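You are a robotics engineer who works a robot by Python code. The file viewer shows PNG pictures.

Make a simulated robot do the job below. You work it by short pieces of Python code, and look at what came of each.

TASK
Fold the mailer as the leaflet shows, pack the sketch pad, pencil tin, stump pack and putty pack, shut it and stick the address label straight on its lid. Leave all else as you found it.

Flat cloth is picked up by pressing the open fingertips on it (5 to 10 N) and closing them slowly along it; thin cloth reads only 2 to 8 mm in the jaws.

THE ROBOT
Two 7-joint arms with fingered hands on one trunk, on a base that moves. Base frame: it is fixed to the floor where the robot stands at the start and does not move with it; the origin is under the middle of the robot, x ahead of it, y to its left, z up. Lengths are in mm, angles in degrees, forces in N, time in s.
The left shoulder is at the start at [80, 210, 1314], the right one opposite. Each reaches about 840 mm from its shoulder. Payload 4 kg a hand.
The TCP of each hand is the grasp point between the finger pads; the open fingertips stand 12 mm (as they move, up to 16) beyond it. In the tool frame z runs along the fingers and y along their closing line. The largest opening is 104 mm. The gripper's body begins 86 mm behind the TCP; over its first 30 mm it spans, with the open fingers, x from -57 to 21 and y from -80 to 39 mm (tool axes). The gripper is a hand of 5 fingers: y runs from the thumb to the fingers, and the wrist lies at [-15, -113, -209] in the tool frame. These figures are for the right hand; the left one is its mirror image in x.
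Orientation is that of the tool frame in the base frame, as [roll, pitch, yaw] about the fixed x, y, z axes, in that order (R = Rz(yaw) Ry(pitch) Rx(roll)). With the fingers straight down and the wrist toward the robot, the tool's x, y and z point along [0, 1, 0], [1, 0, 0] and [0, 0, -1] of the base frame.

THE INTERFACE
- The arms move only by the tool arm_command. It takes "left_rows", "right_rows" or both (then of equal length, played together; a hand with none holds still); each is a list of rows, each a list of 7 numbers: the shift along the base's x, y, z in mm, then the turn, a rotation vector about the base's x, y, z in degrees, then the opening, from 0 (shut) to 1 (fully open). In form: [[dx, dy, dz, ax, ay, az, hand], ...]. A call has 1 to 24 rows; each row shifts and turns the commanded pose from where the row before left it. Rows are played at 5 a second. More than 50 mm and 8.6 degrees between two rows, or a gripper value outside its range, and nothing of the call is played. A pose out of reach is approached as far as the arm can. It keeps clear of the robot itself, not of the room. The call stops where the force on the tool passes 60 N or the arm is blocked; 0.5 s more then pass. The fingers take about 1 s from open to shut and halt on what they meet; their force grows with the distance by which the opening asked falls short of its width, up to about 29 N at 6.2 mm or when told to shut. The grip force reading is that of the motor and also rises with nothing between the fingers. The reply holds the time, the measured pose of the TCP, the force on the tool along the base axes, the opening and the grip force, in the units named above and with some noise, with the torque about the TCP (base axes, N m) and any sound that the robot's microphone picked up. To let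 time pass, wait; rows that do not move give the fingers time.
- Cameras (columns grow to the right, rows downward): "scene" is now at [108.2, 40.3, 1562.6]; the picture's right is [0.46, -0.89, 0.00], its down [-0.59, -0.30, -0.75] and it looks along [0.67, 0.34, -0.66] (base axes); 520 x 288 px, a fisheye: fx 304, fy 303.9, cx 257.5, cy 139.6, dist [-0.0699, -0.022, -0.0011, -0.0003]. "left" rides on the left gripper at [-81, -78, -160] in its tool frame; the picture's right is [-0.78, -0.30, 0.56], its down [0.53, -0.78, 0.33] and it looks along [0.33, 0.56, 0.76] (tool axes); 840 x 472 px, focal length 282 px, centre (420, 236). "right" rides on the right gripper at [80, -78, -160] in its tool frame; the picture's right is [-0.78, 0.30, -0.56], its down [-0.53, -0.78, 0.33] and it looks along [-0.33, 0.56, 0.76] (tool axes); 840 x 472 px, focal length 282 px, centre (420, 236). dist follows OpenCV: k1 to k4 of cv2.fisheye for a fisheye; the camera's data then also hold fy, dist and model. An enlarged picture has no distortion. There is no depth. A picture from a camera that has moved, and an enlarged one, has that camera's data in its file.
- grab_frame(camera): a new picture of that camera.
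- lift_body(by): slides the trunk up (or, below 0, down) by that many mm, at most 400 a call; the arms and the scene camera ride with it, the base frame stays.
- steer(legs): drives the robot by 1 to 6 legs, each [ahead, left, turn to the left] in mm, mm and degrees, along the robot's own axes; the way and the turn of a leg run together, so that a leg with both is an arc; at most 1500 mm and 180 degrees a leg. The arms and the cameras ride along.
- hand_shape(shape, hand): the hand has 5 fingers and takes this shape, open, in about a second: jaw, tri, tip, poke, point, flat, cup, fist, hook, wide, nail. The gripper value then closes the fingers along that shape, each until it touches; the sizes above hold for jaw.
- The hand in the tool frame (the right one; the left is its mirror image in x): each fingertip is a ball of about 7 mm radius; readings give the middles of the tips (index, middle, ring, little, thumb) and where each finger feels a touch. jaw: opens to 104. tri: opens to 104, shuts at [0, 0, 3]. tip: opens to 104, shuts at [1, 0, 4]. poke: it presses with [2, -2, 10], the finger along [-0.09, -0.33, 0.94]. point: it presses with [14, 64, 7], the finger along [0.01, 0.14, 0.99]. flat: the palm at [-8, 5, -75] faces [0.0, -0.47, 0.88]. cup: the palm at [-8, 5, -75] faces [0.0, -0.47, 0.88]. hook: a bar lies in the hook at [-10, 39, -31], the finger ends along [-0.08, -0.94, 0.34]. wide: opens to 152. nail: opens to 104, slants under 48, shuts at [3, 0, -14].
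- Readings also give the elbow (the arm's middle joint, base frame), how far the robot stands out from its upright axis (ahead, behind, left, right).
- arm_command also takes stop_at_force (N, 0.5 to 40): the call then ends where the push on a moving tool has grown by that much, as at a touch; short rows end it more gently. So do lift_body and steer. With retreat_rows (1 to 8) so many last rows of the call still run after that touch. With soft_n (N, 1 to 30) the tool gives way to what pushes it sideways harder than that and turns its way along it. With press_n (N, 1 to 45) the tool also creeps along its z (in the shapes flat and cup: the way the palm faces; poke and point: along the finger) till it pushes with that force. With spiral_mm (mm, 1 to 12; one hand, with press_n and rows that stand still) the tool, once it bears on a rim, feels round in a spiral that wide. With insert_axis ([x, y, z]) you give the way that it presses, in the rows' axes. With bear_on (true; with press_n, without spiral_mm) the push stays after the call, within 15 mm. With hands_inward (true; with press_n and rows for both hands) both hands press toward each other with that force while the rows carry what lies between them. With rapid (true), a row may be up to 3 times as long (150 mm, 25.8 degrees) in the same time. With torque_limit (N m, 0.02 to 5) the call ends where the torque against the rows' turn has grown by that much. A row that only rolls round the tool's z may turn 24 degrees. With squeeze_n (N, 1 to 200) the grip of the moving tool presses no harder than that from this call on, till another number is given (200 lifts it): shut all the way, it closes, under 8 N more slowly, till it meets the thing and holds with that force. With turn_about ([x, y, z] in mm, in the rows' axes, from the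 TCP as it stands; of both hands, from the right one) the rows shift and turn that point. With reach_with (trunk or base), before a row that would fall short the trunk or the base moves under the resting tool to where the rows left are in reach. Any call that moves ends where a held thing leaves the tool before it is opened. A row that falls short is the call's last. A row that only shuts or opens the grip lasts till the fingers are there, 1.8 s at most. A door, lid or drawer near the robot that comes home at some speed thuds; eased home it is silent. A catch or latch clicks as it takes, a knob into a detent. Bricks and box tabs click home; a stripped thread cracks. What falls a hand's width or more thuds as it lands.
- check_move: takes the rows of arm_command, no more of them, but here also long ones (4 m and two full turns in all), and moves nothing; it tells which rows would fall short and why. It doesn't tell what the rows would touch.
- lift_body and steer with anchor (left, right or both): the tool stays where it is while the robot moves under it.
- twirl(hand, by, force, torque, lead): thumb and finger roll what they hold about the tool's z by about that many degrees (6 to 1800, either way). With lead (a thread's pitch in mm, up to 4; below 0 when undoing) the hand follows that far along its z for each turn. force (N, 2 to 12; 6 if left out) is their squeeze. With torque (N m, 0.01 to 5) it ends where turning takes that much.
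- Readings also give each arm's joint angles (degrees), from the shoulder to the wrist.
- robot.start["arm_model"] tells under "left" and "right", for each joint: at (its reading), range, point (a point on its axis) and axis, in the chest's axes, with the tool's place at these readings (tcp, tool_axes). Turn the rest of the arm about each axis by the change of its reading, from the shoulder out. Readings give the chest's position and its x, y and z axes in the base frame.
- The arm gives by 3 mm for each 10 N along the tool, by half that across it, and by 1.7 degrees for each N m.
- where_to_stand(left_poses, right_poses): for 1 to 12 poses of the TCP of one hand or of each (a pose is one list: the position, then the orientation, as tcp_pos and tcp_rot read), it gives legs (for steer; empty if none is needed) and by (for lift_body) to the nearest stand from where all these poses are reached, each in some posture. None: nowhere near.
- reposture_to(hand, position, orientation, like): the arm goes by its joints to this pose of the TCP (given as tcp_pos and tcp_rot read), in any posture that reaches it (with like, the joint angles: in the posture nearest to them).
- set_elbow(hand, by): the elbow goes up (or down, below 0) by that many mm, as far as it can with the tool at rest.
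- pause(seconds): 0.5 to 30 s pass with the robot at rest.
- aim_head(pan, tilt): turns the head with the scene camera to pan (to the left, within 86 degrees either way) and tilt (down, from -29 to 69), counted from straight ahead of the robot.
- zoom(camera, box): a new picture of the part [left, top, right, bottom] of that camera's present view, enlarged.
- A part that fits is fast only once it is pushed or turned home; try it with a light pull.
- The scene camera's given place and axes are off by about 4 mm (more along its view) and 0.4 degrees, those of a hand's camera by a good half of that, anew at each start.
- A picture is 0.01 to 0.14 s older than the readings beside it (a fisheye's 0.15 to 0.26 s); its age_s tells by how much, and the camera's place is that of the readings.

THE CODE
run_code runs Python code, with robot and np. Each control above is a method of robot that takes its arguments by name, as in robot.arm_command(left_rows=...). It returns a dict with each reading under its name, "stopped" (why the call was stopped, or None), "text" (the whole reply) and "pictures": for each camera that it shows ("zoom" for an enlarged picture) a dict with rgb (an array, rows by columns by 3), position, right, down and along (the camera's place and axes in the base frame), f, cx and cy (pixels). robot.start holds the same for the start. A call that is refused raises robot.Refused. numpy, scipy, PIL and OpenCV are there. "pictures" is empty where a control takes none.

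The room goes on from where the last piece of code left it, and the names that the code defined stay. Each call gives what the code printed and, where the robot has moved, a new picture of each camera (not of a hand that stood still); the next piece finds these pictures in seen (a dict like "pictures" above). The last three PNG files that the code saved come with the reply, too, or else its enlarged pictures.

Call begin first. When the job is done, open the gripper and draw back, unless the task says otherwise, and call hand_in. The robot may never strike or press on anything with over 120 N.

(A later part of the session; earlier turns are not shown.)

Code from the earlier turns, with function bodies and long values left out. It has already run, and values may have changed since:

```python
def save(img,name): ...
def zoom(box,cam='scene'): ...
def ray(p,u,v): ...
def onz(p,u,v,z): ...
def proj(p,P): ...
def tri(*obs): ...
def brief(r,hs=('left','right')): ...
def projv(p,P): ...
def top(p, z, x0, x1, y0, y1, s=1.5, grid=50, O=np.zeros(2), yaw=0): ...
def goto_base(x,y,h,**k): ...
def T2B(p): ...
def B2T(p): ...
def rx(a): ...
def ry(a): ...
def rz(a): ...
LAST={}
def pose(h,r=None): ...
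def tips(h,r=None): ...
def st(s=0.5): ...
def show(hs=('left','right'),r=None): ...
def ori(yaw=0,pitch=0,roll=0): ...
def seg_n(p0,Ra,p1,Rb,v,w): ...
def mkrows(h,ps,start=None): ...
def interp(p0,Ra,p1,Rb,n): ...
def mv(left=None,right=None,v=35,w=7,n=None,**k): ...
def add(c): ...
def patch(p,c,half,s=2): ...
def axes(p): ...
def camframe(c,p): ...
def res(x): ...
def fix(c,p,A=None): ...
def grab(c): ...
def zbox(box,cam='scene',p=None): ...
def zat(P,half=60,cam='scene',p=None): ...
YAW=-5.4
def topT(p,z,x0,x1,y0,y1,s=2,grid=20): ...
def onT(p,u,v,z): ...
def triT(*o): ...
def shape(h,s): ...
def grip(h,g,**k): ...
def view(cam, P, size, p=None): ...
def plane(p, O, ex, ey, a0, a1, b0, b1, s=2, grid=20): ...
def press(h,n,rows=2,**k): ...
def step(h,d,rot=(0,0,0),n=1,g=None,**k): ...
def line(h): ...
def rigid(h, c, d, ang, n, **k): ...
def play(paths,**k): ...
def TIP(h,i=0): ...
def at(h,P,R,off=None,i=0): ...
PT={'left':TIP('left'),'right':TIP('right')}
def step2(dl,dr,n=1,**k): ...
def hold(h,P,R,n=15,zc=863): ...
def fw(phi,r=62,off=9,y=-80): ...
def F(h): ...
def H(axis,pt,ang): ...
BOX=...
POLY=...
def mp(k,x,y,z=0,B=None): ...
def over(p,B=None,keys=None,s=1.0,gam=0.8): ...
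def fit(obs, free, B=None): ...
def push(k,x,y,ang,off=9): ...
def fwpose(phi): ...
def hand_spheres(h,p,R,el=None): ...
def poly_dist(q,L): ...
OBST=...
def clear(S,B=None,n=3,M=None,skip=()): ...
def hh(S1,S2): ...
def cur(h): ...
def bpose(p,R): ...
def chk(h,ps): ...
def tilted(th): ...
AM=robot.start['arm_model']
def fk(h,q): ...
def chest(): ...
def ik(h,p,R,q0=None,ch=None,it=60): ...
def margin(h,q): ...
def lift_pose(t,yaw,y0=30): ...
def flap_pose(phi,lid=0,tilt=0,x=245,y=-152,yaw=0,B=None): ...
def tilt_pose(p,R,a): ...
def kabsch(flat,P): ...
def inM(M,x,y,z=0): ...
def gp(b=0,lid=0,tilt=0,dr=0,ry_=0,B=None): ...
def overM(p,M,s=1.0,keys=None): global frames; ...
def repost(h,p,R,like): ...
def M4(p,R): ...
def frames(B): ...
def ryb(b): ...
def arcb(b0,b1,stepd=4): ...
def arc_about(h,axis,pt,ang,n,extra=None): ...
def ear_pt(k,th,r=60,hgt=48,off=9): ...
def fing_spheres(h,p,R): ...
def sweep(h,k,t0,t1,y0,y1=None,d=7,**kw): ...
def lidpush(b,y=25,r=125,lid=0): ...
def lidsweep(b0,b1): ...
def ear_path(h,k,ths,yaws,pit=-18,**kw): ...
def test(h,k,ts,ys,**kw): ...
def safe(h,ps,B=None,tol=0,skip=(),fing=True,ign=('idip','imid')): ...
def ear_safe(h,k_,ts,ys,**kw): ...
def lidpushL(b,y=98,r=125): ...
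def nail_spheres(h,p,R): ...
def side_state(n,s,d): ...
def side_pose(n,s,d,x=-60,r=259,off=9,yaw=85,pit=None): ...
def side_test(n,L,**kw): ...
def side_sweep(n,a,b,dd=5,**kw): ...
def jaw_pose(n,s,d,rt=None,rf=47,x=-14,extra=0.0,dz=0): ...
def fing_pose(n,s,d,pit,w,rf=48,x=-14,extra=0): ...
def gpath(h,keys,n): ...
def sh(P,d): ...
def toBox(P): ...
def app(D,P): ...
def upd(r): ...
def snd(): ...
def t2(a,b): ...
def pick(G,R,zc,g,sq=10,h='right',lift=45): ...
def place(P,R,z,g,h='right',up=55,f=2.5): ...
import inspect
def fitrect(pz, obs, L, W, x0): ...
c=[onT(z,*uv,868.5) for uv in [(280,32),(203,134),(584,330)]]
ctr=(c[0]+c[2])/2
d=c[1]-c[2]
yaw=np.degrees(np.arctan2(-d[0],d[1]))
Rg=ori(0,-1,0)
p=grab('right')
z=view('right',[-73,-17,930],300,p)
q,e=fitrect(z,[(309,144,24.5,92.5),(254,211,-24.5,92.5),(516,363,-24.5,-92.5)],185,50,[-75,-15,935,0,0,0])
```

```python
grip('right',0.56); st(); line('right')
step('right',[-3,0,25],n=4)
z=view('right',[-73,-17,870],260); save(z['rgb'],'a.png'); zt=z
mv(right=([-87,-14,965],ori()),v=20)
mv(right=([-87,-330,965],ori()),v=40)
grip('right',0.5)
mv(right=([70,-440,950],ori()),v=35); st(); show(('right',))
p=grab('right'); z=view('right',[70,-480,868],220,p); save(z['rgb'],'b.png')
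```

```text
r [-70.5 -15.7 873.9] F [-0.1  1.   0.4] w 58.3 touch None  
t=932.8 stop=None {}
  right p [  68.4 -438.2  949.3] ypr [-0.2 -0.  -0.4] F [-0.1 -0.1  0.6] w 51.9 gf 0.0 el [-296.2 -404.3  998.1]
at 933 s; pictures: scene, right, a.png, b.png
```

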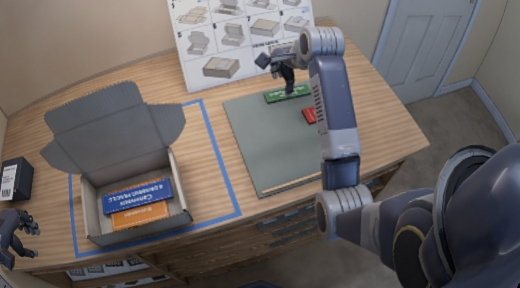

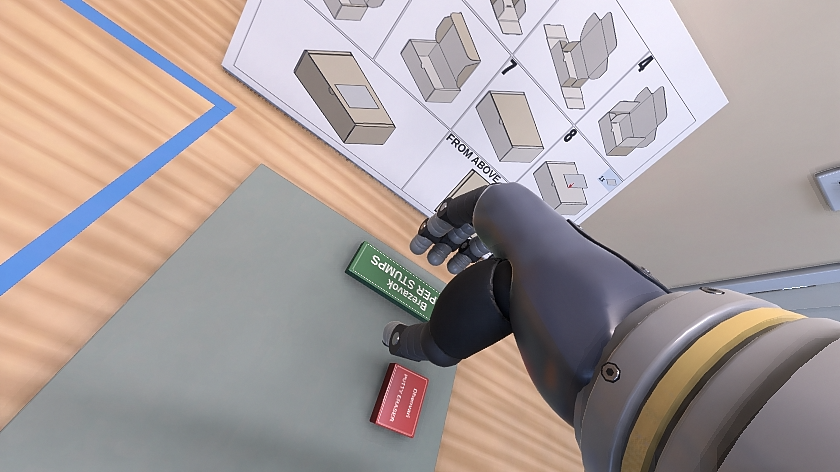

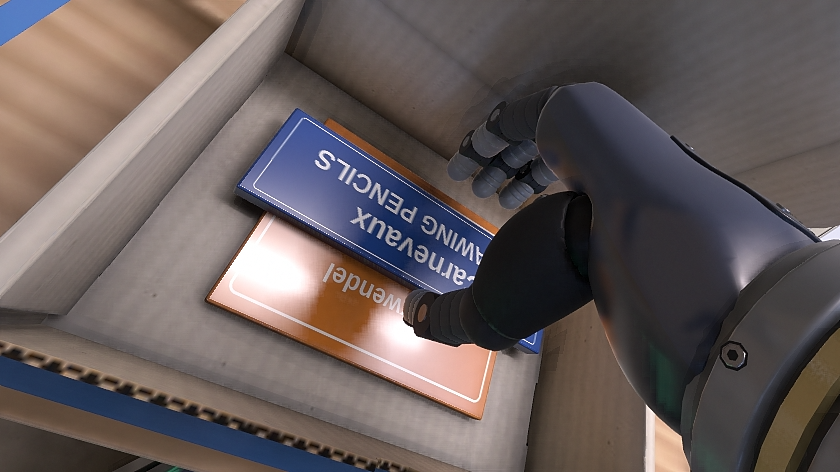

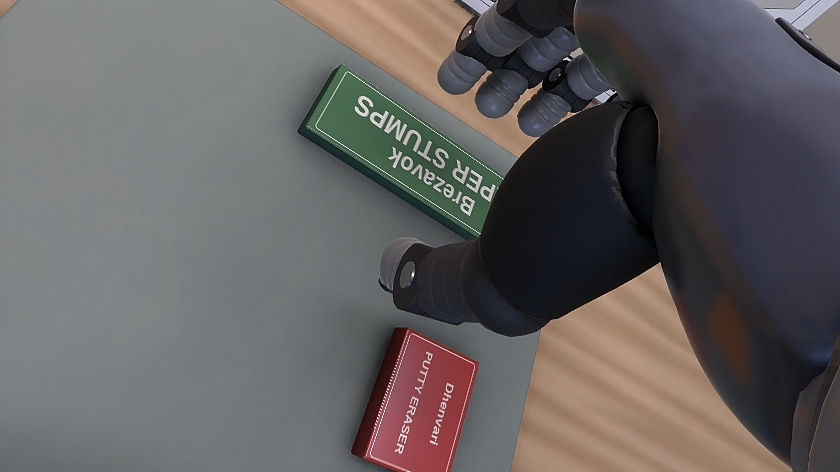

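```python
print('tin',[onT(zt,*uv,871) for uv in [(298,108),(237,185),(537,352)]])
c=[onT(z,*uv,869.5) for uv in [(342,64),(306,125),(506,181),(478,233)]]; print(c)
print('putty',[onT(z,*uv,871) for uv in [(409,327),(479,362),(363,457)]])
d=(c[0]-c[2])+(c[1]-c[3]); yaw=np.degrees(np.arctan2(-d[0],d[1])); u=d/np.linalg.norm(d); ctr=(c[0]+c[1])/2-65*u; print(yaw,ctr)
Rg=ori(yaw,-0.5,0)
G=ctr+5*u
pk=pick(G,Rg,869.8,0.47,sq=10,lift=15)
z=view('right',[ctr[0],ctr[1],883],200); save(z['rgb'],'b.png')
```

```text
tin [array([-47.1,  70.2, 871. ]), array([-95.9,  71.6, 871. ]), array([ -99.1, -111. ,  871. ])]
[array([ 121.5, -412.9,  869.5]), array([  87.5, -411.1,  869.5]), array([ 115.3, -514.7,  869.5]), array([  84.1, -507.6,  869.5])]
putty [array([  33.4, -487.6,  871. ]), array([  32.9, -525.7,  871. ]), array([ -13.7, -486.6,  871. ])]
-2.768427295373479 [ 101.4 -476.9  869.5]
r [ 102.6 -470.8  870.8] F [-0.2 -0.   0.6] w 48.7 touch [None, None, None, None, [66.2, -465.1, 858.4]]  
r [ 102.1 -470.9  870.7] F [-0.2  0.2  0.7] w 28.3 touch [[117.7, -466.0, 866.7], [116.9, -482.7, 867.6], [114.8, -499.0, 868.0], None, [81.2, -468.7, 866.7]]  
r [ 103.2 -469.6  884.8] F [ 0.7 -0.1 -1.3] w 28.4 touch [[117.7, -464.2, 880.8], [118.2, -480.9, 880.5], [117.0, -496.8, 881.2], None, [82.4, -468.3, 881.5]]
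at 941 s; pictures: scene, right, b.png
```

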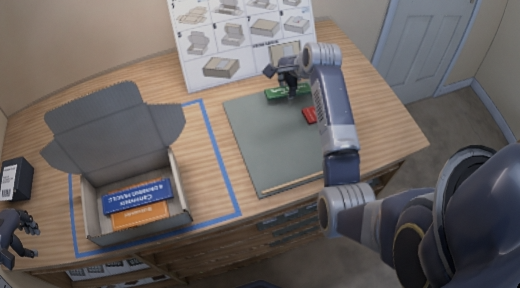

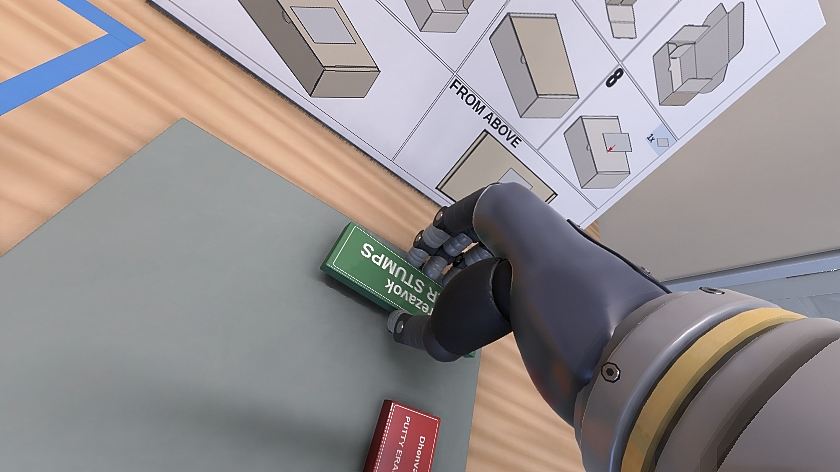

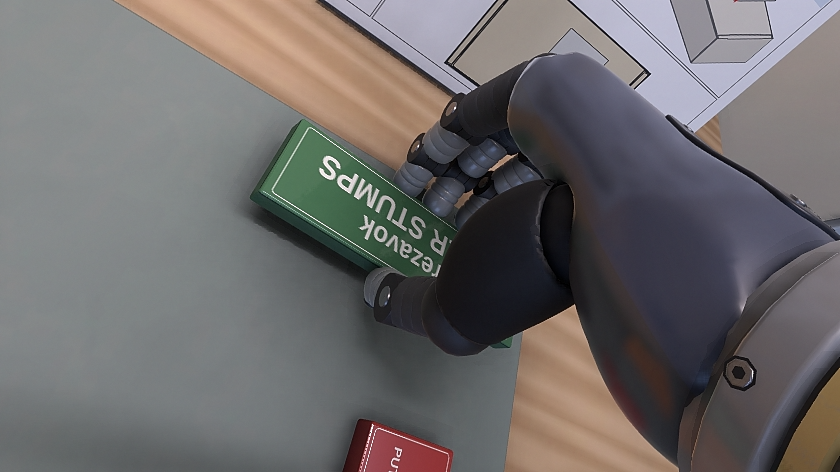

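```python
Rg=ori(0,-0.5,0)
mv(right=([60,-450,960],Rg),v=20)
mv(right=([-85,-380,965],Rg),v=28)
mv(right=([-75,-14,965],Rg),v=28); st(); line('right')
mv(right=([-71,-14,896],Rg),v=10); st(); line('right')
z=view('right',[-73,-17,885],260); save(z['rgb'],'a.png')
```

```text
r [-75.1 -14.5 963.6] F [0.6 0.1 0.2] w 29.1 touch [[-59.7, -8.2, 959.5], [-60.3, -26.2, 960.8], [-61.0, -42.6, 960.0], None, [-96.5, -15.1, 960.0]]  
r [-70.5 -13.2 897.5] F [-0.8  0.7  0.1] w 29.1 touch [[-54.5, -7.5, 893.9], [-55.9, -25.0, 893.8], [-55.5, -40.5, 893.8], None, [-91.2, -13.4, 894.3]]
at 951 s; pictures: scene, right, a.png
```

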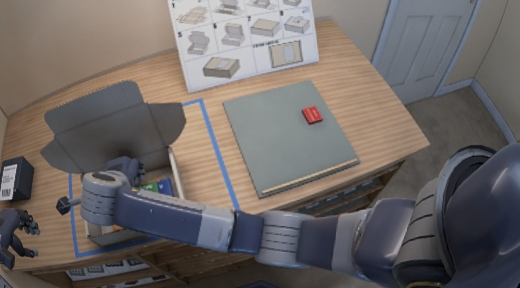

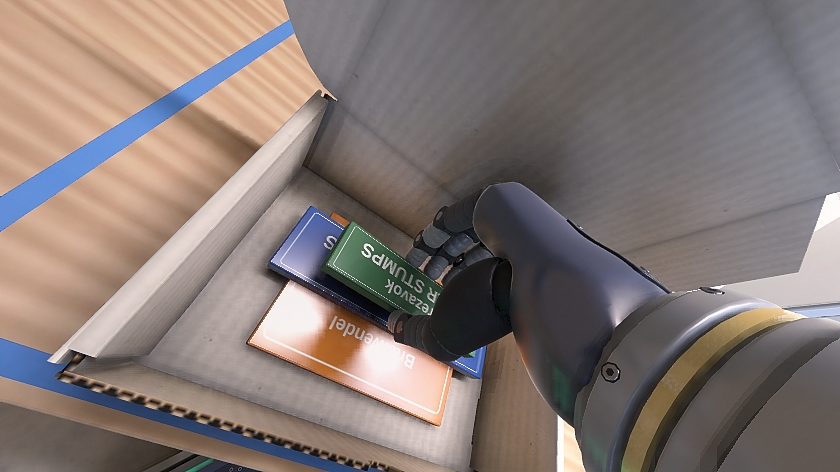

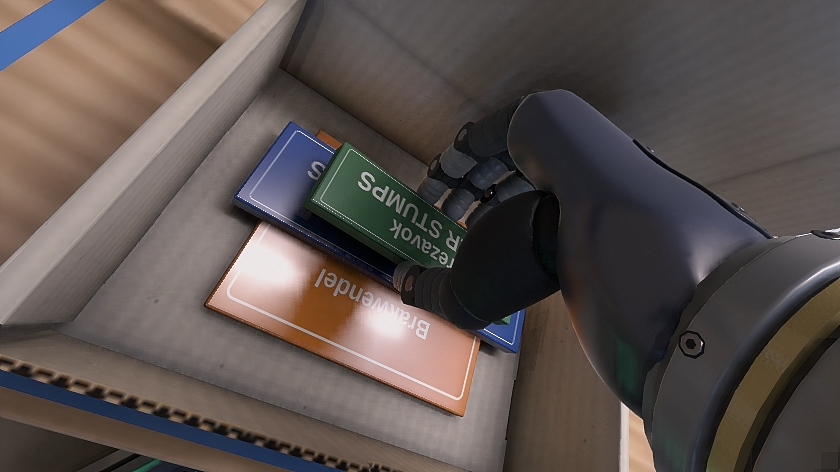

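```python
step('right',[0,0,-17],n=10,stop_at_force=2.5); line('right')
grip('right',0.42); st(); line('right')
step('right',[-3,0,25],n=4)
z=view('right',[-73,-17,880],260); save(z['rgb'],'a.png'); zt=z
mv(right=([-87,-14,965],ori()),v=20)
mv(right=([-87,-330,965],ori()),v=40)
shape('right','tri'); grip('right',0.58)
mv(right=([10,-500,935],ori()),v=35); st(); show(('right',)); print(np.array(LAST['right_fingertips']))
p=grab('right'); z=view('right',[10,-506,871],160,p); save(z['rgb'],'b.png')
for yaw in (90,70,-90):
    P=np.array([-120,-17,875.]); qq,e,el=ik('right',P,ori(yaw)); print(yaw,qq,e,el,clear(hand_spheres('right',P,ori(yaw),el)))
```

```text
r [-70.4 -12.8 885.5] F [-0.1  0.6  0.5] w 29.2 touch [[-55.8, -6.8, 881.9], [-55.5, -25.0, 883.3], [-56.1, -39.3, 883.1], None, [-91.0, -12.6, 882.7]] stopped in row 9 (right hand): the force on the tool changed by as much as was asked; the commanded pose now lies on the row's line, as far along as the tool got 
r [-69.9 -14.4 884.7] F [ 0.   0.  -0.8] w 43.5 touch None  
t=964.3 stop=None {}
  right p [  12.  -502.5  937.4] ypr [-0.1  0.3  0. ] F [-0.7 -0.5  0.5] w 60.1 gf 0.0 el [-329.6 -412.9  981.4]
[[  8.2  36.1   4.1]
 [ -8.9  37.3   3.8]
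 [-25.1  -7.  -55.2]
 [-35.9  -7.5 -61.9]
 [ -0.8 -37.6   3. ]]
90 [-21.4  30.  -23.9  76.   37.7 -76.8 -44.4] 0.18933626261536637 [-303.4 -338.1  994.4] [(37, 'mcp', 'f'), (47, 'wrist', 'tuck'), (47, 'wrist', 'lid')]
70 [-22.9  24.7 -25.   83.4  23.8 -71.2 -21.3] 0.031033943242878982 [-327.7 -345.   983.1] [(42, 'palm', 'f'), (55, 'mcp', 'lid'), (62, 'mcp', 'b')]
-90 [ -63.5   66.2   41.7   15.9  -60.9 -108.1  141.6] 0.3743141868503535 [-324.2 -133.6 1129. ] [(7, 'cam', 'lid'), (17, 'cam', 'dl'), (18, 'mcp', 'f')]
at 964 s; pictures: scene, right, a.png, b.png
```

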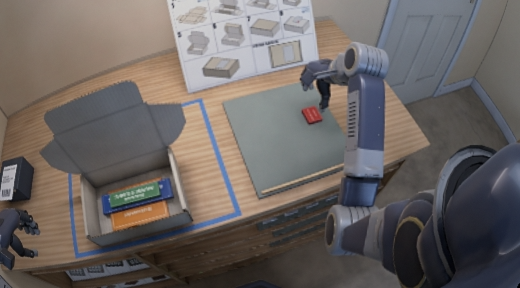

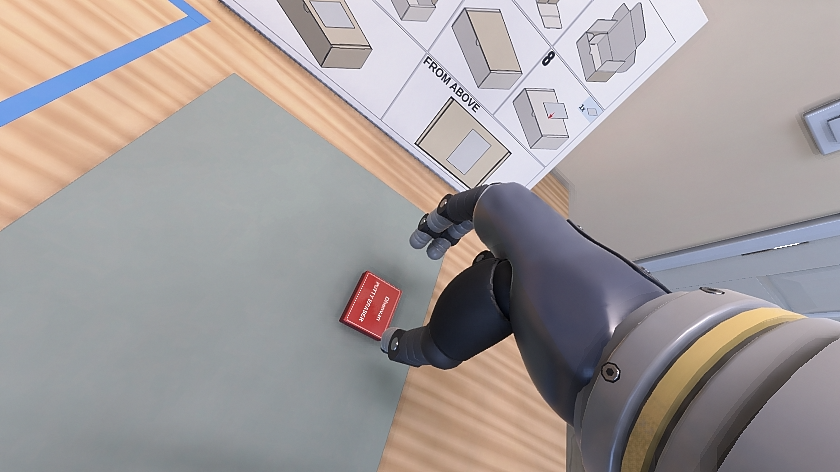

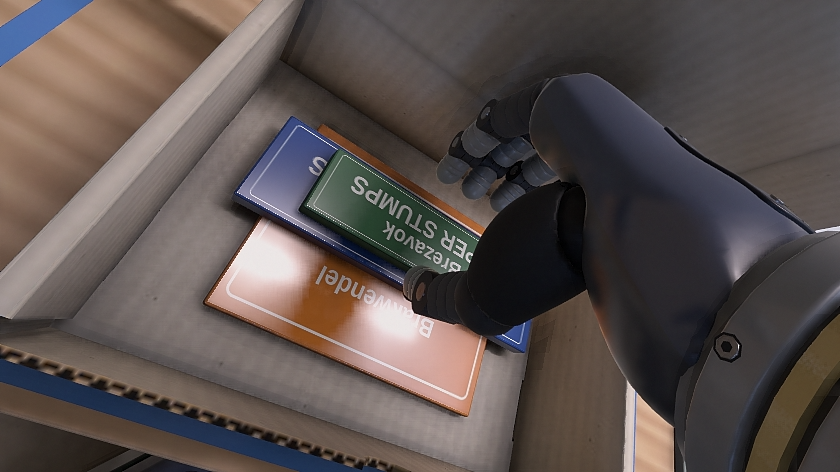

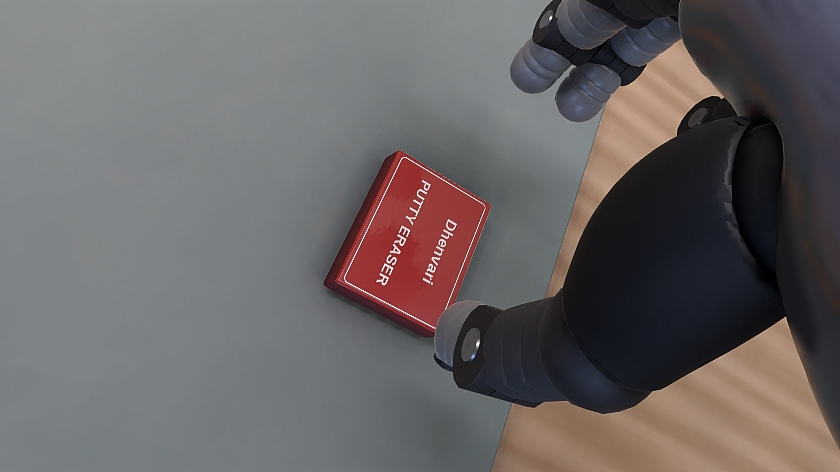

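```python
c=[onT(z,*uv,871) for uv in [(399,150),(491,204),(335,280)]]; print(c)
ctr=(c[1]+c[2])/2; d=c[0]-c[2]; yaw=np.degrees(np.arctan2(d[1],d[0])); print(ctr,yaw)
Rg=ori(yaw,-0.5,0)
pk=pick(ctr,Rg,871.0,0.58,sq=6,lift=15)
z=view('right',[ctr[0],ctr[1],883],160); save(z['rgb'],'b.png')
```

```text
[array([  32.1, -487.2,  871. ]), array([  32.4, -525.7,  871. ]), array([ -14.3, -486.7,  871. ])]
[   9.  -506.2  871. ] -0.6159619141456616
r [   9.7 -506.4  870.8] F [ 0.2 -0.1  0.8] w 60.1 touch None  
r [   9.4 -506.6  870.8] F [-0.1  0.3  0. ] w 42.1 touch [[31.9, -497.8, 867.0], [31.1, -516.0, 866.8], None, None, [-16.7, -506.9, 868.3]]  
r [   8.  -508.   886.5] F [ 0.5 -0.5  0.2] w 42.1 touch [[29.6, -499.6, 882.2], [29.9, -517.5, 883.2], None, None, [-18.2, -507.9, 883.1]]
at 972 s; pictures: scene, right, b.png
```

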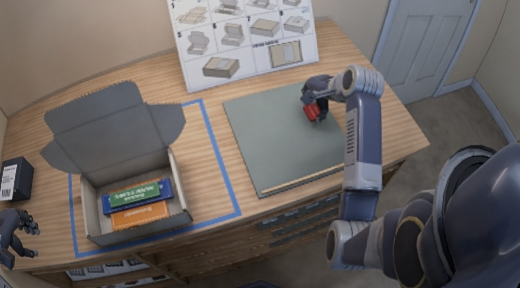

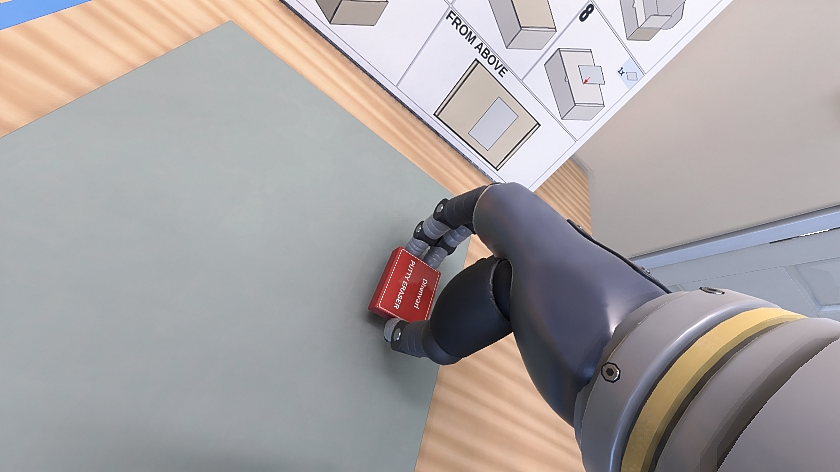

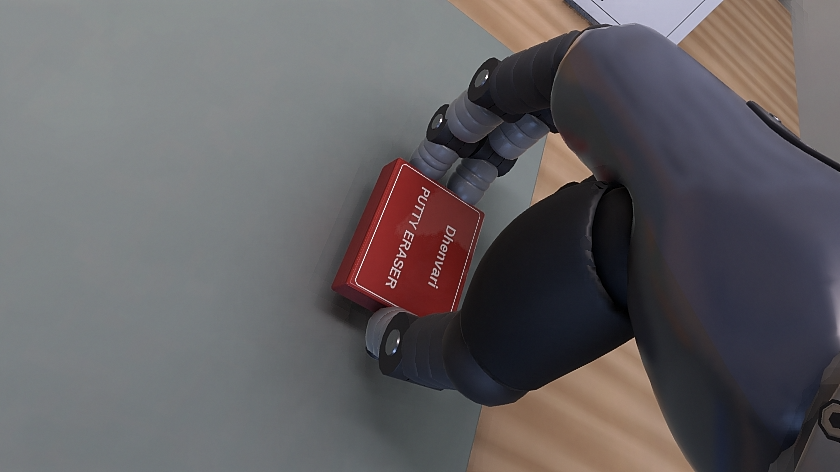

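```python
mv(right=([-20,-470,960],None),v=20)
mv(right=([-121,-250,965],ori(35,-0.5,0)),v=28,w=5)
mv(right=([-121,-17,965],ori(89.5,-0.5,0)),v=28,w=5); st(); line('right')
mv(right=([-121,-17,897],ori(89.5,-0.5,0)),v=10); st(); show(('right',))
z=view('right',[-115,-17,875],220); save(z['rgb'],'a.png')
```

```text
r [-119.6  -14.1  968.5] F [-0.2 -0.1 -0.1] w 42.1 touch [[-128.1, 7.7, 964.6], [-110.3, 8.8, 965.0], None, None, [-119.8, -40.1, 965.7]]  
t=981.9 stop=None {'right_touch': [[8.8, 22.0, 4.5], [-8.2, 21.2, 4.3], None, None, [0.9, -27.0, 2.9]]}
  right p [-121.6  -16.9  894.1] ypr [89.4 -0.4  0.1] F [ 0.1 -1.2 -1. ] w 42.3 gf 6.4 el [-302.3 -338.7  996.5]
at 982 s; pictures: scene, right, a.png
```

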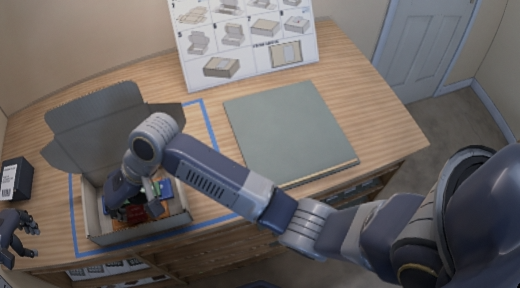

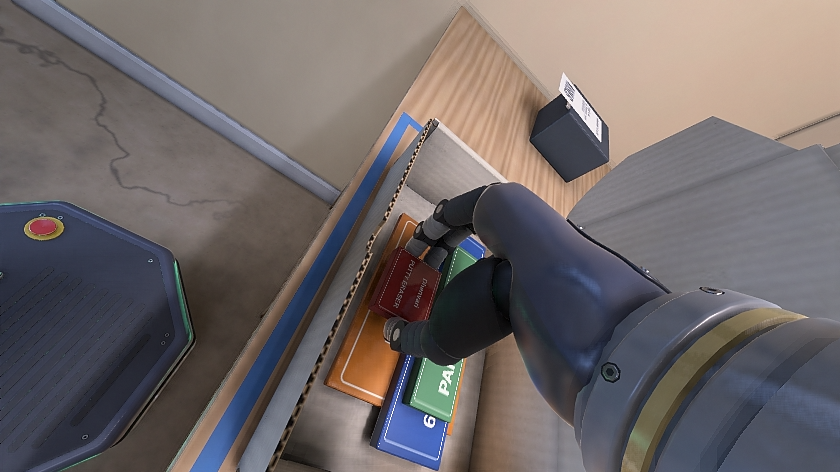

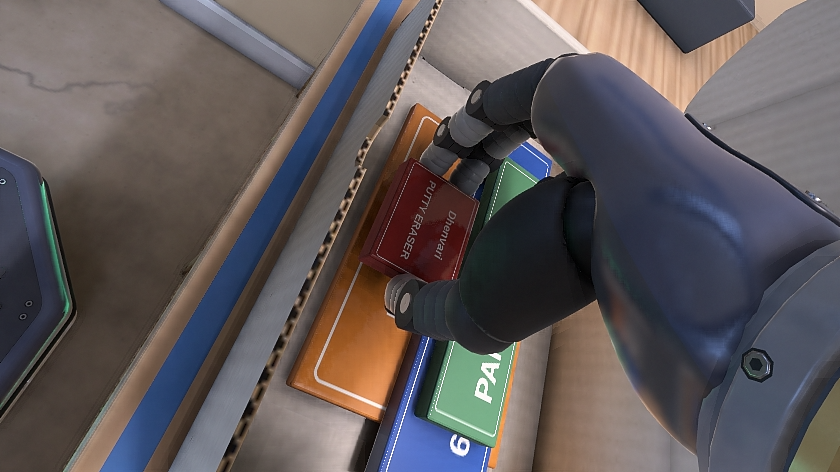

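```python
print('tin front edge',[onT(z,*uv,871) for uv in [(421,337),(378,470)]])
print('putty',[onT(z,*uv,894.3) for uv in [(414,159),(480,201),(374,256)]])
print('pad',[onT(z,*uv,860) for uv in [(419,103),(291,381)]])
step('right',[0,0,-26],n=13,stop_at_force=2.5); line('right')
z=view('right',[-115,-17,875],220); save(z['rgb'],'a.png')
```

```text
tin front edge [array([-96.7, -55.4, 871. ]), array([ -97.5, -104.1,  871. ])]
putty [array([-139.2,    3.8,  894.3]), array([-101.3,    4.1,  894.3]), array([-139.5,  -42.2,  894.3])]
pad [array([-135.7,   58.6,  860. ]), array([-138.6,  -87.5,  860. ])]
r [-120.9  -16.9  873.4] F [ 0.2 -0.5 -0.9] w 42.5 touch [[-128.7, 5.4, 869.9], [-112.5, 5.4, 869.7], None, None, [-122.0, -41.9, 869.5]] stopped in row 13 (right hand): the force on the tool changed by as much as was asked; the commanded pose now lies on the row's line, as far along as the tool got
at 985 s; pictures: scene, right, a.png
```

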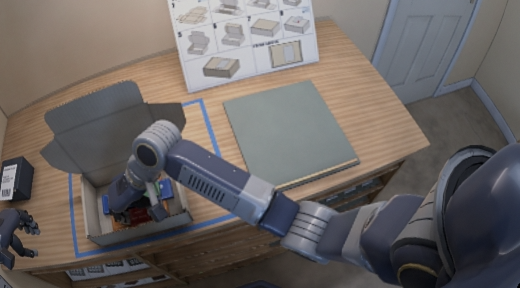

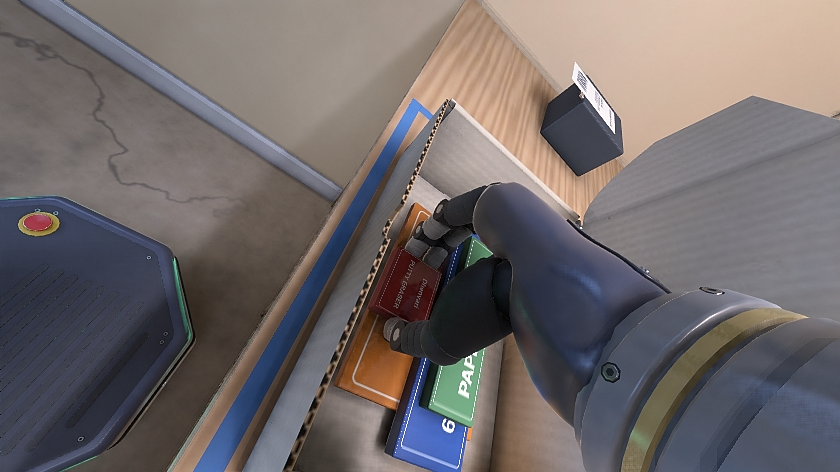

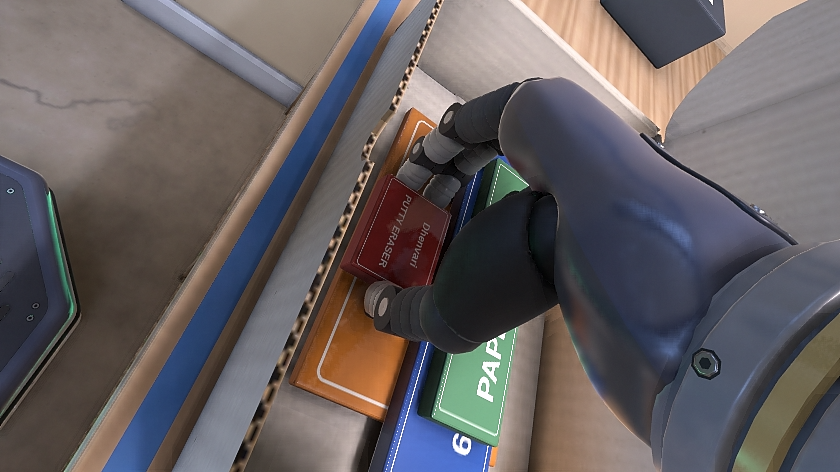

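```python
grip('right',0.55); st(); line('right')
step('right',[0,0,30],n=4)
mv(right=([-121,-17,975],ori(89.5,0,0)),v=25)
mv(right=([-130,-280,1000],ori(20,0,0)),v=35,w=8)
mv(right=([-60,-380,1000],ori(0,0,0)),v=35,w=8)
st()
ps=view('scene',[-75,-17,920],420); save(over(ps),'a.png')
p=grab('right'); save(p['rgb'],'b.png')
```

```text
r [-119.4  -17.8  873.2] F [0.2 0.  0.8] w 58.0 touch [None, None, None, None, [-123.6, -59.0, 860.6]]
at 994 s; pictures: scene, right, a.png, b.png
```

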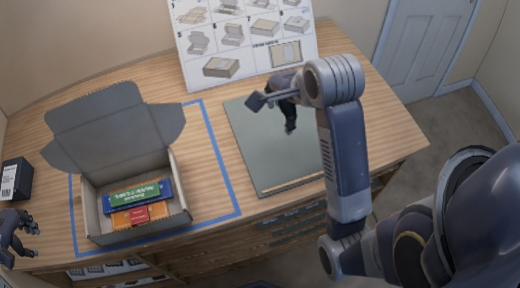

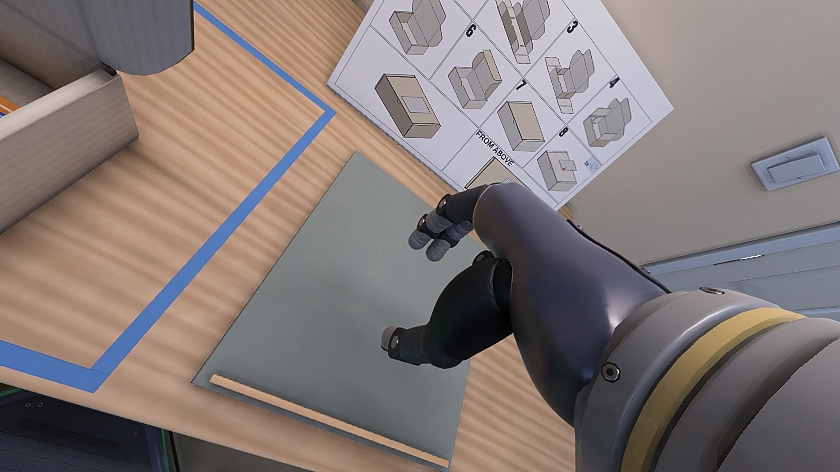

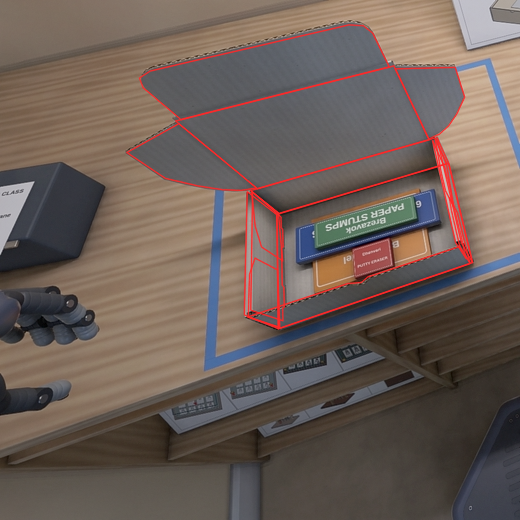

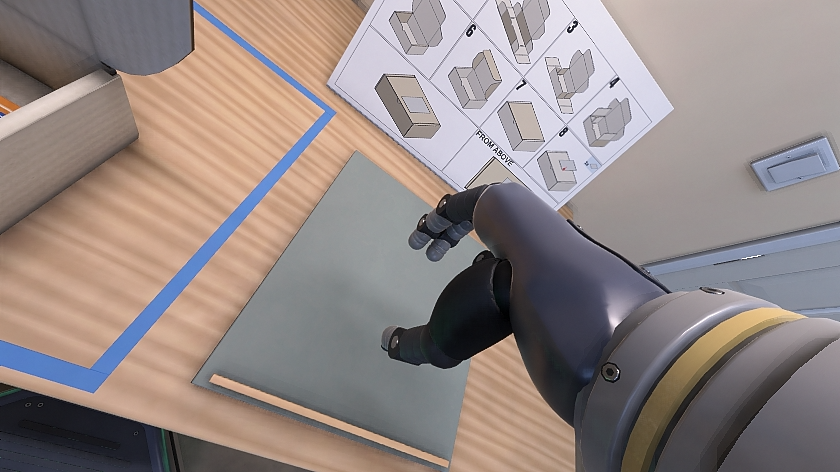

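```python
print({k_:np.round(v,0).tolist() for k_,v in POLY.items() if k_ in('lid','tuck','dl','dr','f','b')}); print(OBST, PT)
z=zbox([430,20,530,120],'right',p); save(z['rgb'],'a.png')
z=zbox([485,90,610,205],'right',p); save(z['rgb'],'b.png')
```

```text
{'f': [[-80.0, -118.0], [-152.0, -118.0], [-152.0, -11.0], [-142.0, 0.0], [-152.0, 11.0], [-152.0, 118.0], [-80.0, 118.0]], 'b': [[80, -118], [151, -118], [151, 118], [80, 118]], 'lid': [[151, -110], [303, -110], [303, 110], [151, 110]], 'tuck': [[303, -105], [355, -105], [367, -100], [372, -88], [372, 88], [367, 100], [355, 105], [303, 105]], 'dl': [[153, 110], [157, 126], [169, 141], [190, 157], [219, 173], [276, 173], [298, 110]], 'dr': [[153, -110], [157, -126], [169, -141], [190, -157], [219, -173], [276, -173], [298, -110]]}
{'table': ([-194, -850, 0], [430, 560, 849]), 'disp': ([-20, 325, 849], [150, 470, 930]), 'leaflet': ([205, -620, 849], [360, -213, 1130]), 'goods': ([-165, -600, 849], [140, -292, 868]), 'wallL': ([-2000, 545, 0], [500, 900, 3000]), 'wallB': ([430, -2000, 0], [900, 900, 3000])} {'left': array([-13.2,  63. ,   0.2]), 'right': array([13.7, 62.7,  0.6])}
at 994 s; pictures: a.png, b.png
```

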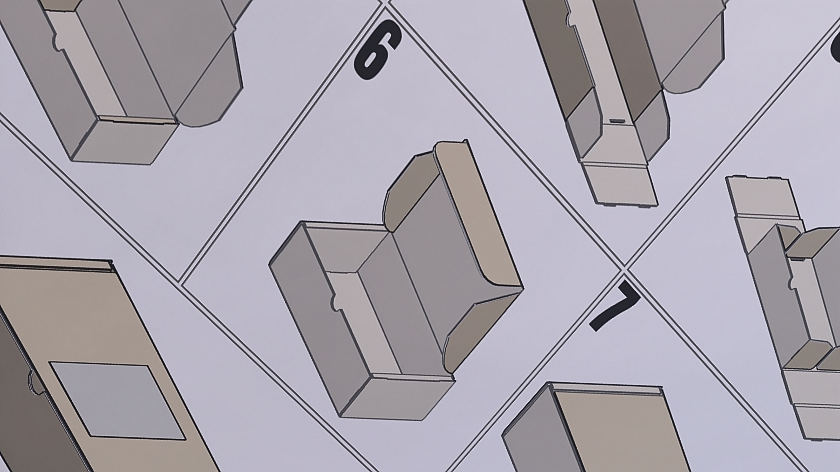

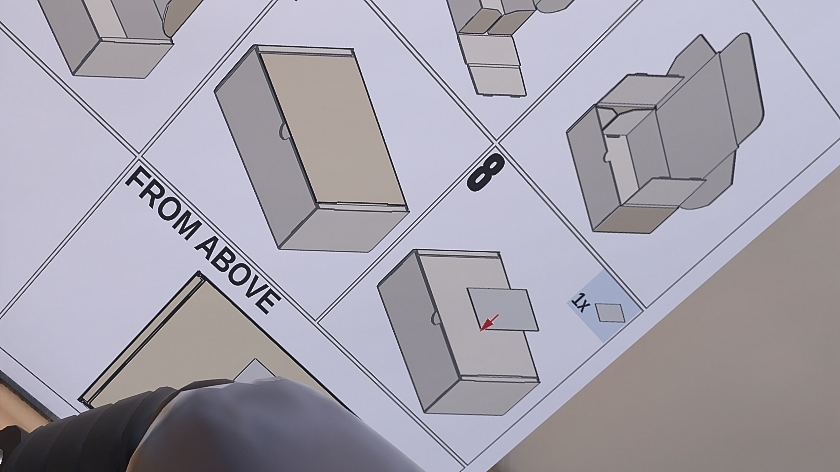

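```python
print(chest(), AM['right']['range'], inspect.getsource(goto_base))
show(); print(LAST['left_joint angles'],LAST['right_joint angles'])
def tuckpath(ts,pit,roll,y=-20,s=52,B=BOX):
    ps=[]
    for t,pp in zip(ts,pit):
        b=dict(B,tuck=t); ps.append((mp('tuck',303+s,y,0,b),ori(0,pp,roll)))
    return ps
c0,hd=chest()
for d in ([0,0,0],[-50,40,60],[-80,40,100],[-80,40,0]):
    ch=(c0+np.array(d),hd); print('chest',ch[0])
    for roll in (0,30):
        q=None; out=[]
        for P,R in tuckpath([0,30,60,95],[-10,-25,-45,-70],roll):
            q,e,el=ik('right',P,R,q0=q,ch=ch); out.append((round(e),q.round().astype(int).tolist()))
        print(roll,out)
    for nm,h,P,R in [('holdL','left',[-135,101,932],ori(-50,0,-10)),('dr0','right',[8,-168,965],ori(0,0,60)),('dr1','right',[-40,-112,965],ori(0,0,60))]:
        p_,_=at(h,P,R,PT[h]); q,e,el=ik(h,p_,R,ch=ch,q0=[-25,0,21,100,33,-86,-60] if h=='left' else None); print(nm,round(e),q.round(),el)
```

```text
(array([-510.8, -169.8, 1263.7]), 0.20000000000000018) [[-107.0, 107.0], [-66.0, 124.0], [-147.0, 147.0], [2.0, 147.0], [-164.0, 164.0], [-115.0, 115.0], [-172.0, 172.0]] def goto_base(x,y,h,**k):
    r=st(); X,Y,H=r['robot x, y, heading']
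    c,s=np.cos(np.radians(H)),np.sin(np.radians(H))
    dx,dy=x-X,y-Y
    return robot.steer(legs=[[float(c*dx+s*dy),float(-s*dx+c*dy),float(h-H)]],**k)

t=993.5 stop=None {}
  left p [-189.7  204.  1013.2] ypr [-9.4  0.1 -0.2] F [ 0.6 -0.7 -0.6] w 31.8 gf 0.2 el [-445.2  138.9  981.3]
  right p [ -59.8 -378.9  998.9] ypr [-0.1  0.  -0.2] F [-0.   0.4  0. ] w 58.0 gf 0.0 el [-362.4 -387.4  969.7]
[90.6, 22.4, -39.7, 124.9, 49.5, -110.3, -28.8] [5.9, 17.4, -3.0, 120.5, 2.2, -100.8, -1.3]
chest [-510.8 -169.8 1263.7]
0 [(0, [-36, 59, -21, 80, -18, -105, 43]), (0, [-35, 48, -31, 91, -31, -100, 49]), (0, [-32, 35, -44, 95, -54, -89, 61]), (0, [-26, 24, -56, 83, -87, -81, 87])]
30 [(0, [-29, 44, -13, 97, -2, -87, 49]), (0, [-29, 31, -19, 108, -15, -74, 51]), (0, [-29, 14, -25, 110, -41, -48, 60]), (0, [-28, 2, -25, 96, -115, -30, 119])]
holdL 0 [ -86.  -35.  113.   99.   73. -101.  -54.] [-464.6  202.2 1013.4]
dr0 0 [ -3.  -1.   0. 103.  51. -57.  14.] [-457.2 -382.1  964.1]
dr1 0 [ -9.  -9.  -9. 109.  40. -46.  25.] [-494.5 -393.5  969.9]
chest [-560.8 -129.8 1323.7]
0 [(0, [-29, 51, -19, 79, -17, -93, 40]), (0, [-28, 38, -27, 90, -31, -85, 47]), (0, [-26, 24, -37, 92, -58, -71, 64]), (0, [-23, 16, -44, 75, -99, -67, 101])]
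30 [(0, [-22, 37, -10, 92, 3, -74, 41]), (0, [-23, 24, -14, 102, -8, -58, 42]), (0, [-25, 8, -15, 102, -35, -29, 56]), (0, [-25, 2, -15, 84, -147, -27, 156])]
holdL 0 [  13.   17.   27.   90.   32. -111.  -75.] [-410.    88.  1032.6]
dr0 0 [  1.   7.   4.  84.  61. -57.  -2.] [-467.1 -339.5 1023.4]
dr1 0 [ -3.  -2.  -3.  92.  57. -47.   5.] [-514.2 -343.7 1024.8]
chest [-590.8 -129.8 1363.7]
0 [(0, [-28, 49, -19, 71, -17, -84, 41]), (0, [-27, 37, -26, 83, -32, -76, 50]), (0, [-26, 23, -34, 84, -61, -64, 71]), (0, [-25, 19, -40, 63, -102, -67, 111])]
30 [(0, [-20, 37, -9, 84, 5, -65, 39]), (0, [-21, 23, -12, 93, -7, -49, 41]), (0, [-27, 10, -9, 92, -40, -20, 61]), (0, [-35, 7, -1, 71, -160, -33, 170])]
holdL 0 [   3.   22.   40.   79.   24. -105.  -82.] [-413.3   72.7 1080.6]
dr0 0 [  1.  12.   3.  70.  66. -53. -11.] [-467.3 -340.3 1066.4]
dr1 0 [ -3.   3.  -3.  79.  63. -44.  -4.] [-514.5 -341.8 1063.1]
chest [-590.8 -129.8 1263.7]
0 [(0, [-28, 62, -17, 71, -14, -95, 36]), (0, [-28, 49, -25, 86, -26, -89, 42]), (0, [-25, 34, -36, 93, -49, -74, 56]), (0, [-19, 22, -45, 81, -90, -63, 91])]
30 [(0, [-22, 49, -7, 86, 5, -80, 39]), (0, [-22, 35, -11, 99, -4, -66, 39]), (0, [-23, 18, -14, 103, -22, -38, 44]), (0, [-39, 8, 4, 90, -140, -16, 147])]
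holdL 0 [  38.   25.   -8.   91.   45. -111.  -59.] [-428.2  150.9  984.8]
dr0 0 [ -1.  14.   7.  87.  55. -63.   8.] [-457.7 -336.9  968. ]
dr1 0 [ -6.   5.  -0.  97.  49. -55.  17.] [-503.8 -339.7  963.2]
at 994 s; pictures: none, as the robot has not moved
```

```python
upd(robot.lift_body(by=40))
upd(goto_base(*T2B([-560,-130,0])[:2],YAW))
print(chest())
shape('left','point'); shape('right','jaw'); grip('right',0.35)
Rl=ori(-40,0,-12)
pl,_=at('left',[-140,150,1000],Rl,PT['left'])
repost('left',pl,Rl,[13,17,27,90,32,-105,-70])
upd(robot.aim_head(pan=8,tilt=42))
st(); show(); print(LAST['left_joint angles'], tips('left')[0])
ps=view('scene',[-60,-17,990],480); save(over(ps,s=1.5),'a.png')
```

```text
(array([-563.8, -128. , 1303.1]), 0.20000000000000018)
repost [  74.7   30.2  -42.7   97.7   62.9 -106.6  -44.7] 0 [-463.   218.6 1037.5]
t=1004.6 stop=None {}
  left p [-180.2  199.6  998.4] ypr [-39.8   0.  -12.1] F [0.1 0.2 0. ] w 95.7 gf 0.1 el [-464.5  220.7 1036.6]
  right p [-111.6 -338.7 1037.8] ypr [-0.2 -0.  -0.2] F [-0.2  0.3 -0.2] w 37.4 gf 0.1 el [-412.5 -349.2 1011.2]
[75.8, 30.4, -43.6, 98.4, 63.6, -106.5, -44.1] [-141.   149.6 1001.7]
at 1005 s; pictures: scene, right, left, a.png
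```

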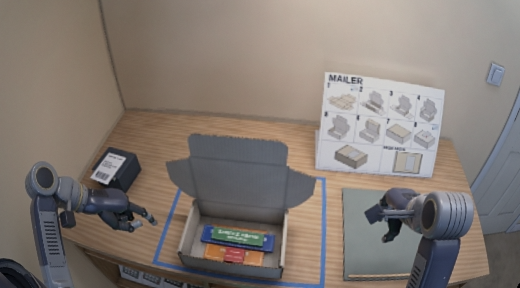

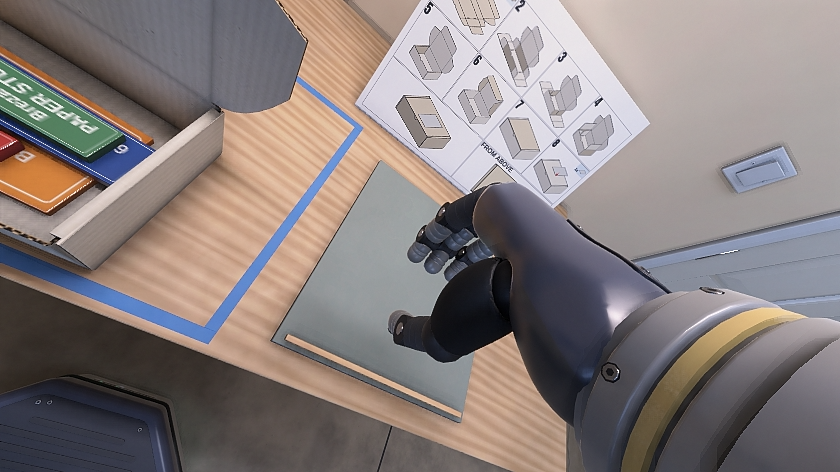

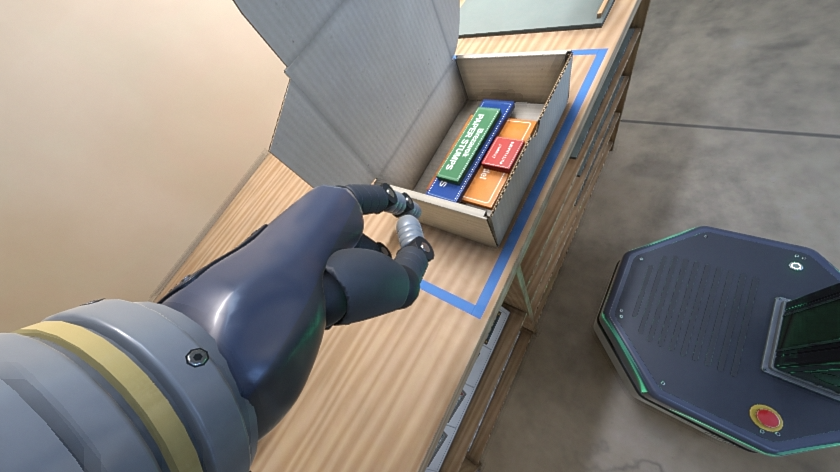

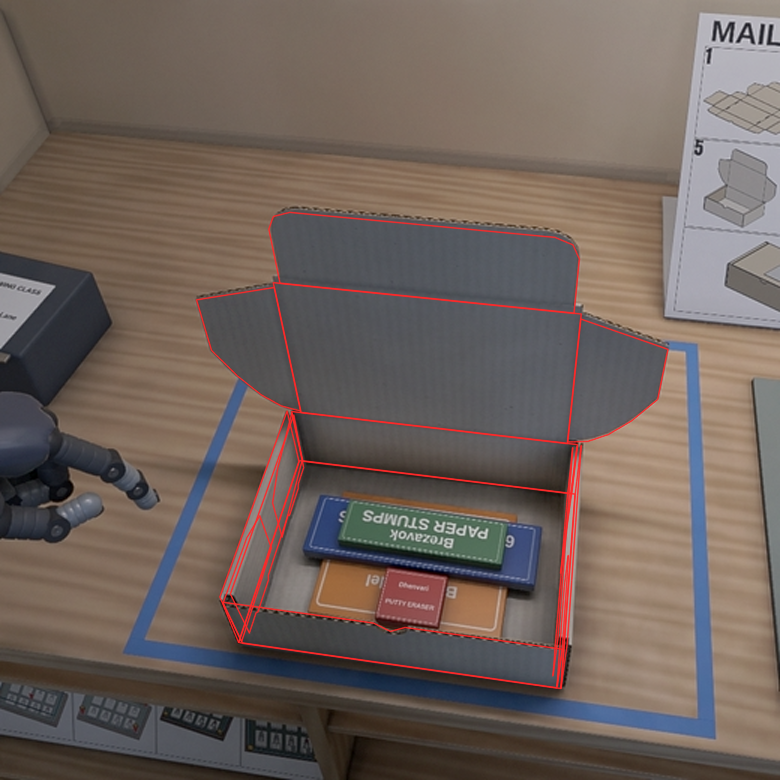

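```python
Rl=ori(-35,0,-8)
mv(left=at('left',[-125,100.5,960],Rl,PT['left']),v=20); st(); print(tips('left')[0])
def tipto(h,P,tol=0.6,n=2):
    for _ in range(n):
        st(); d=np.array(P,float)-tips(h)[0]
        if np.linalg.norm(d)<tol: break
        step(h,d,n=max(1,int(np.linalg.norm(d)/10)+1))
tipto('left',[-125,100.3,940]); print(tips('left')[0])
step('left',[0,0,-12],n=8,stop_at_force=2.5); line('left'); print(tips('left')[0])
z=view('left',[-125,100,925],120); save(z['rgb'],'a.png')
```

```text
[-125.8  101.7  959.3]
[-125.6  101.5  942. ]
l [-168.9  148.   930.8] F [0.1 0.1 0.9] w 95.7 touch [[-126.5, 99.8, 926.8], None, None, None, None] stopped in row 8 (left hand): the force on the tool changed by as much as was asked; the commanded pose now lies on the row's line, as far along as the tool got 
[-125.4   99.8  933.1]
at 1011 s; pictures: scene, left, a.png
```

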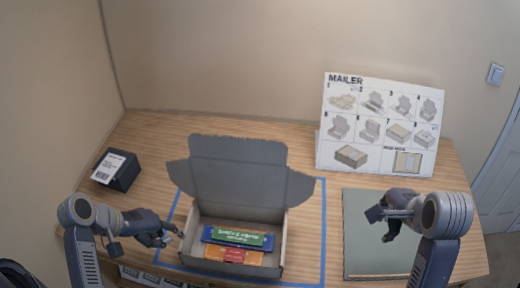

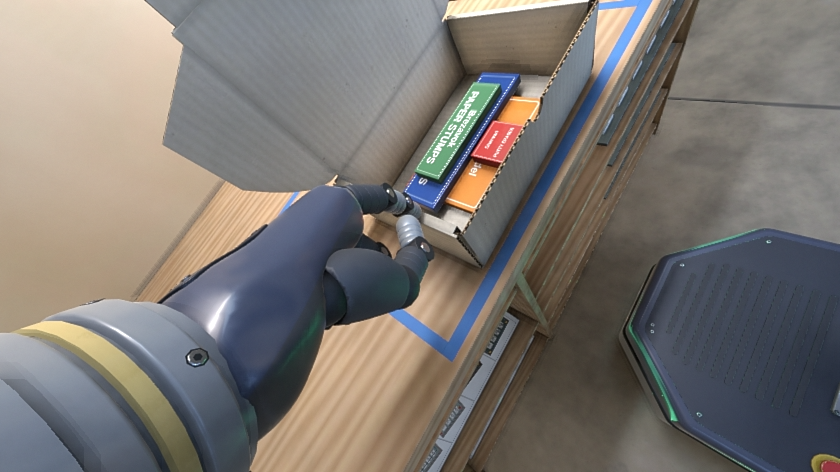

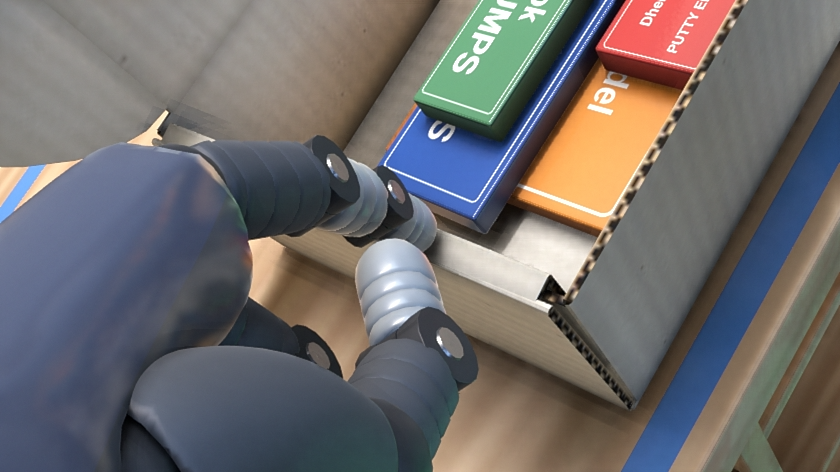

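```python
press('left',10,bear_on=True,insert_axis=[0,0,-1]); st(); line('left'); print(tips('left')[0])
R1=ori(0,-8,10)
P0=mp('tuck',303+50,-10)
print(P0)
grip('right',0.3)
mv(right=([-110,-300,1185],ori(0,-8,5)),v=35)
mv(right=(P0+[0,0,62],R1),v=35); st(); show()
mv(right=(P0+[0,0,32],R1),v=15); st(); print(tips('right'))
z=view('right',P0+[0,0,20],160); save(over(z),'a.png')
```

```text
l [-168.9  148.3  928.7] F [-2.3  2.1  9.1] w 0.0 touch [[-120.8, 98.5, 926.5], None, None, None, None]  
[-125.7   99.9  931.7]
[  -2.6  -27.5 1124. ]
t=1018.3 stop=None {'left_touch': [[-12.0, 68.1, 5.0], None, None, None, None]}
  left p [-167.9  147.3  928.3] ypr [-35.3  -1.4  -8. ] F [-1.6  0.  10.7] w 96.1 gf 0.0 el [-488.9  135.  1007.8]
  right p [  -1.   -30.2 1188.9] ypr [-0.1 -8.3  9.9] F [-0.3 -0.2  0.2] w 33.1 gf 0.0 el [-196.2 -332.3 1210.7]
[[  19.9  -17.7 1156.3]
 [  21.7  -34.1 1153.2]
 [  22.1  -51.9 1154. ]
 [  22.8  -69.6 1163.2]
 [ -24.8  -23.7 1149.6]]
at 1020 s; pictures: scene, right, a.png
```

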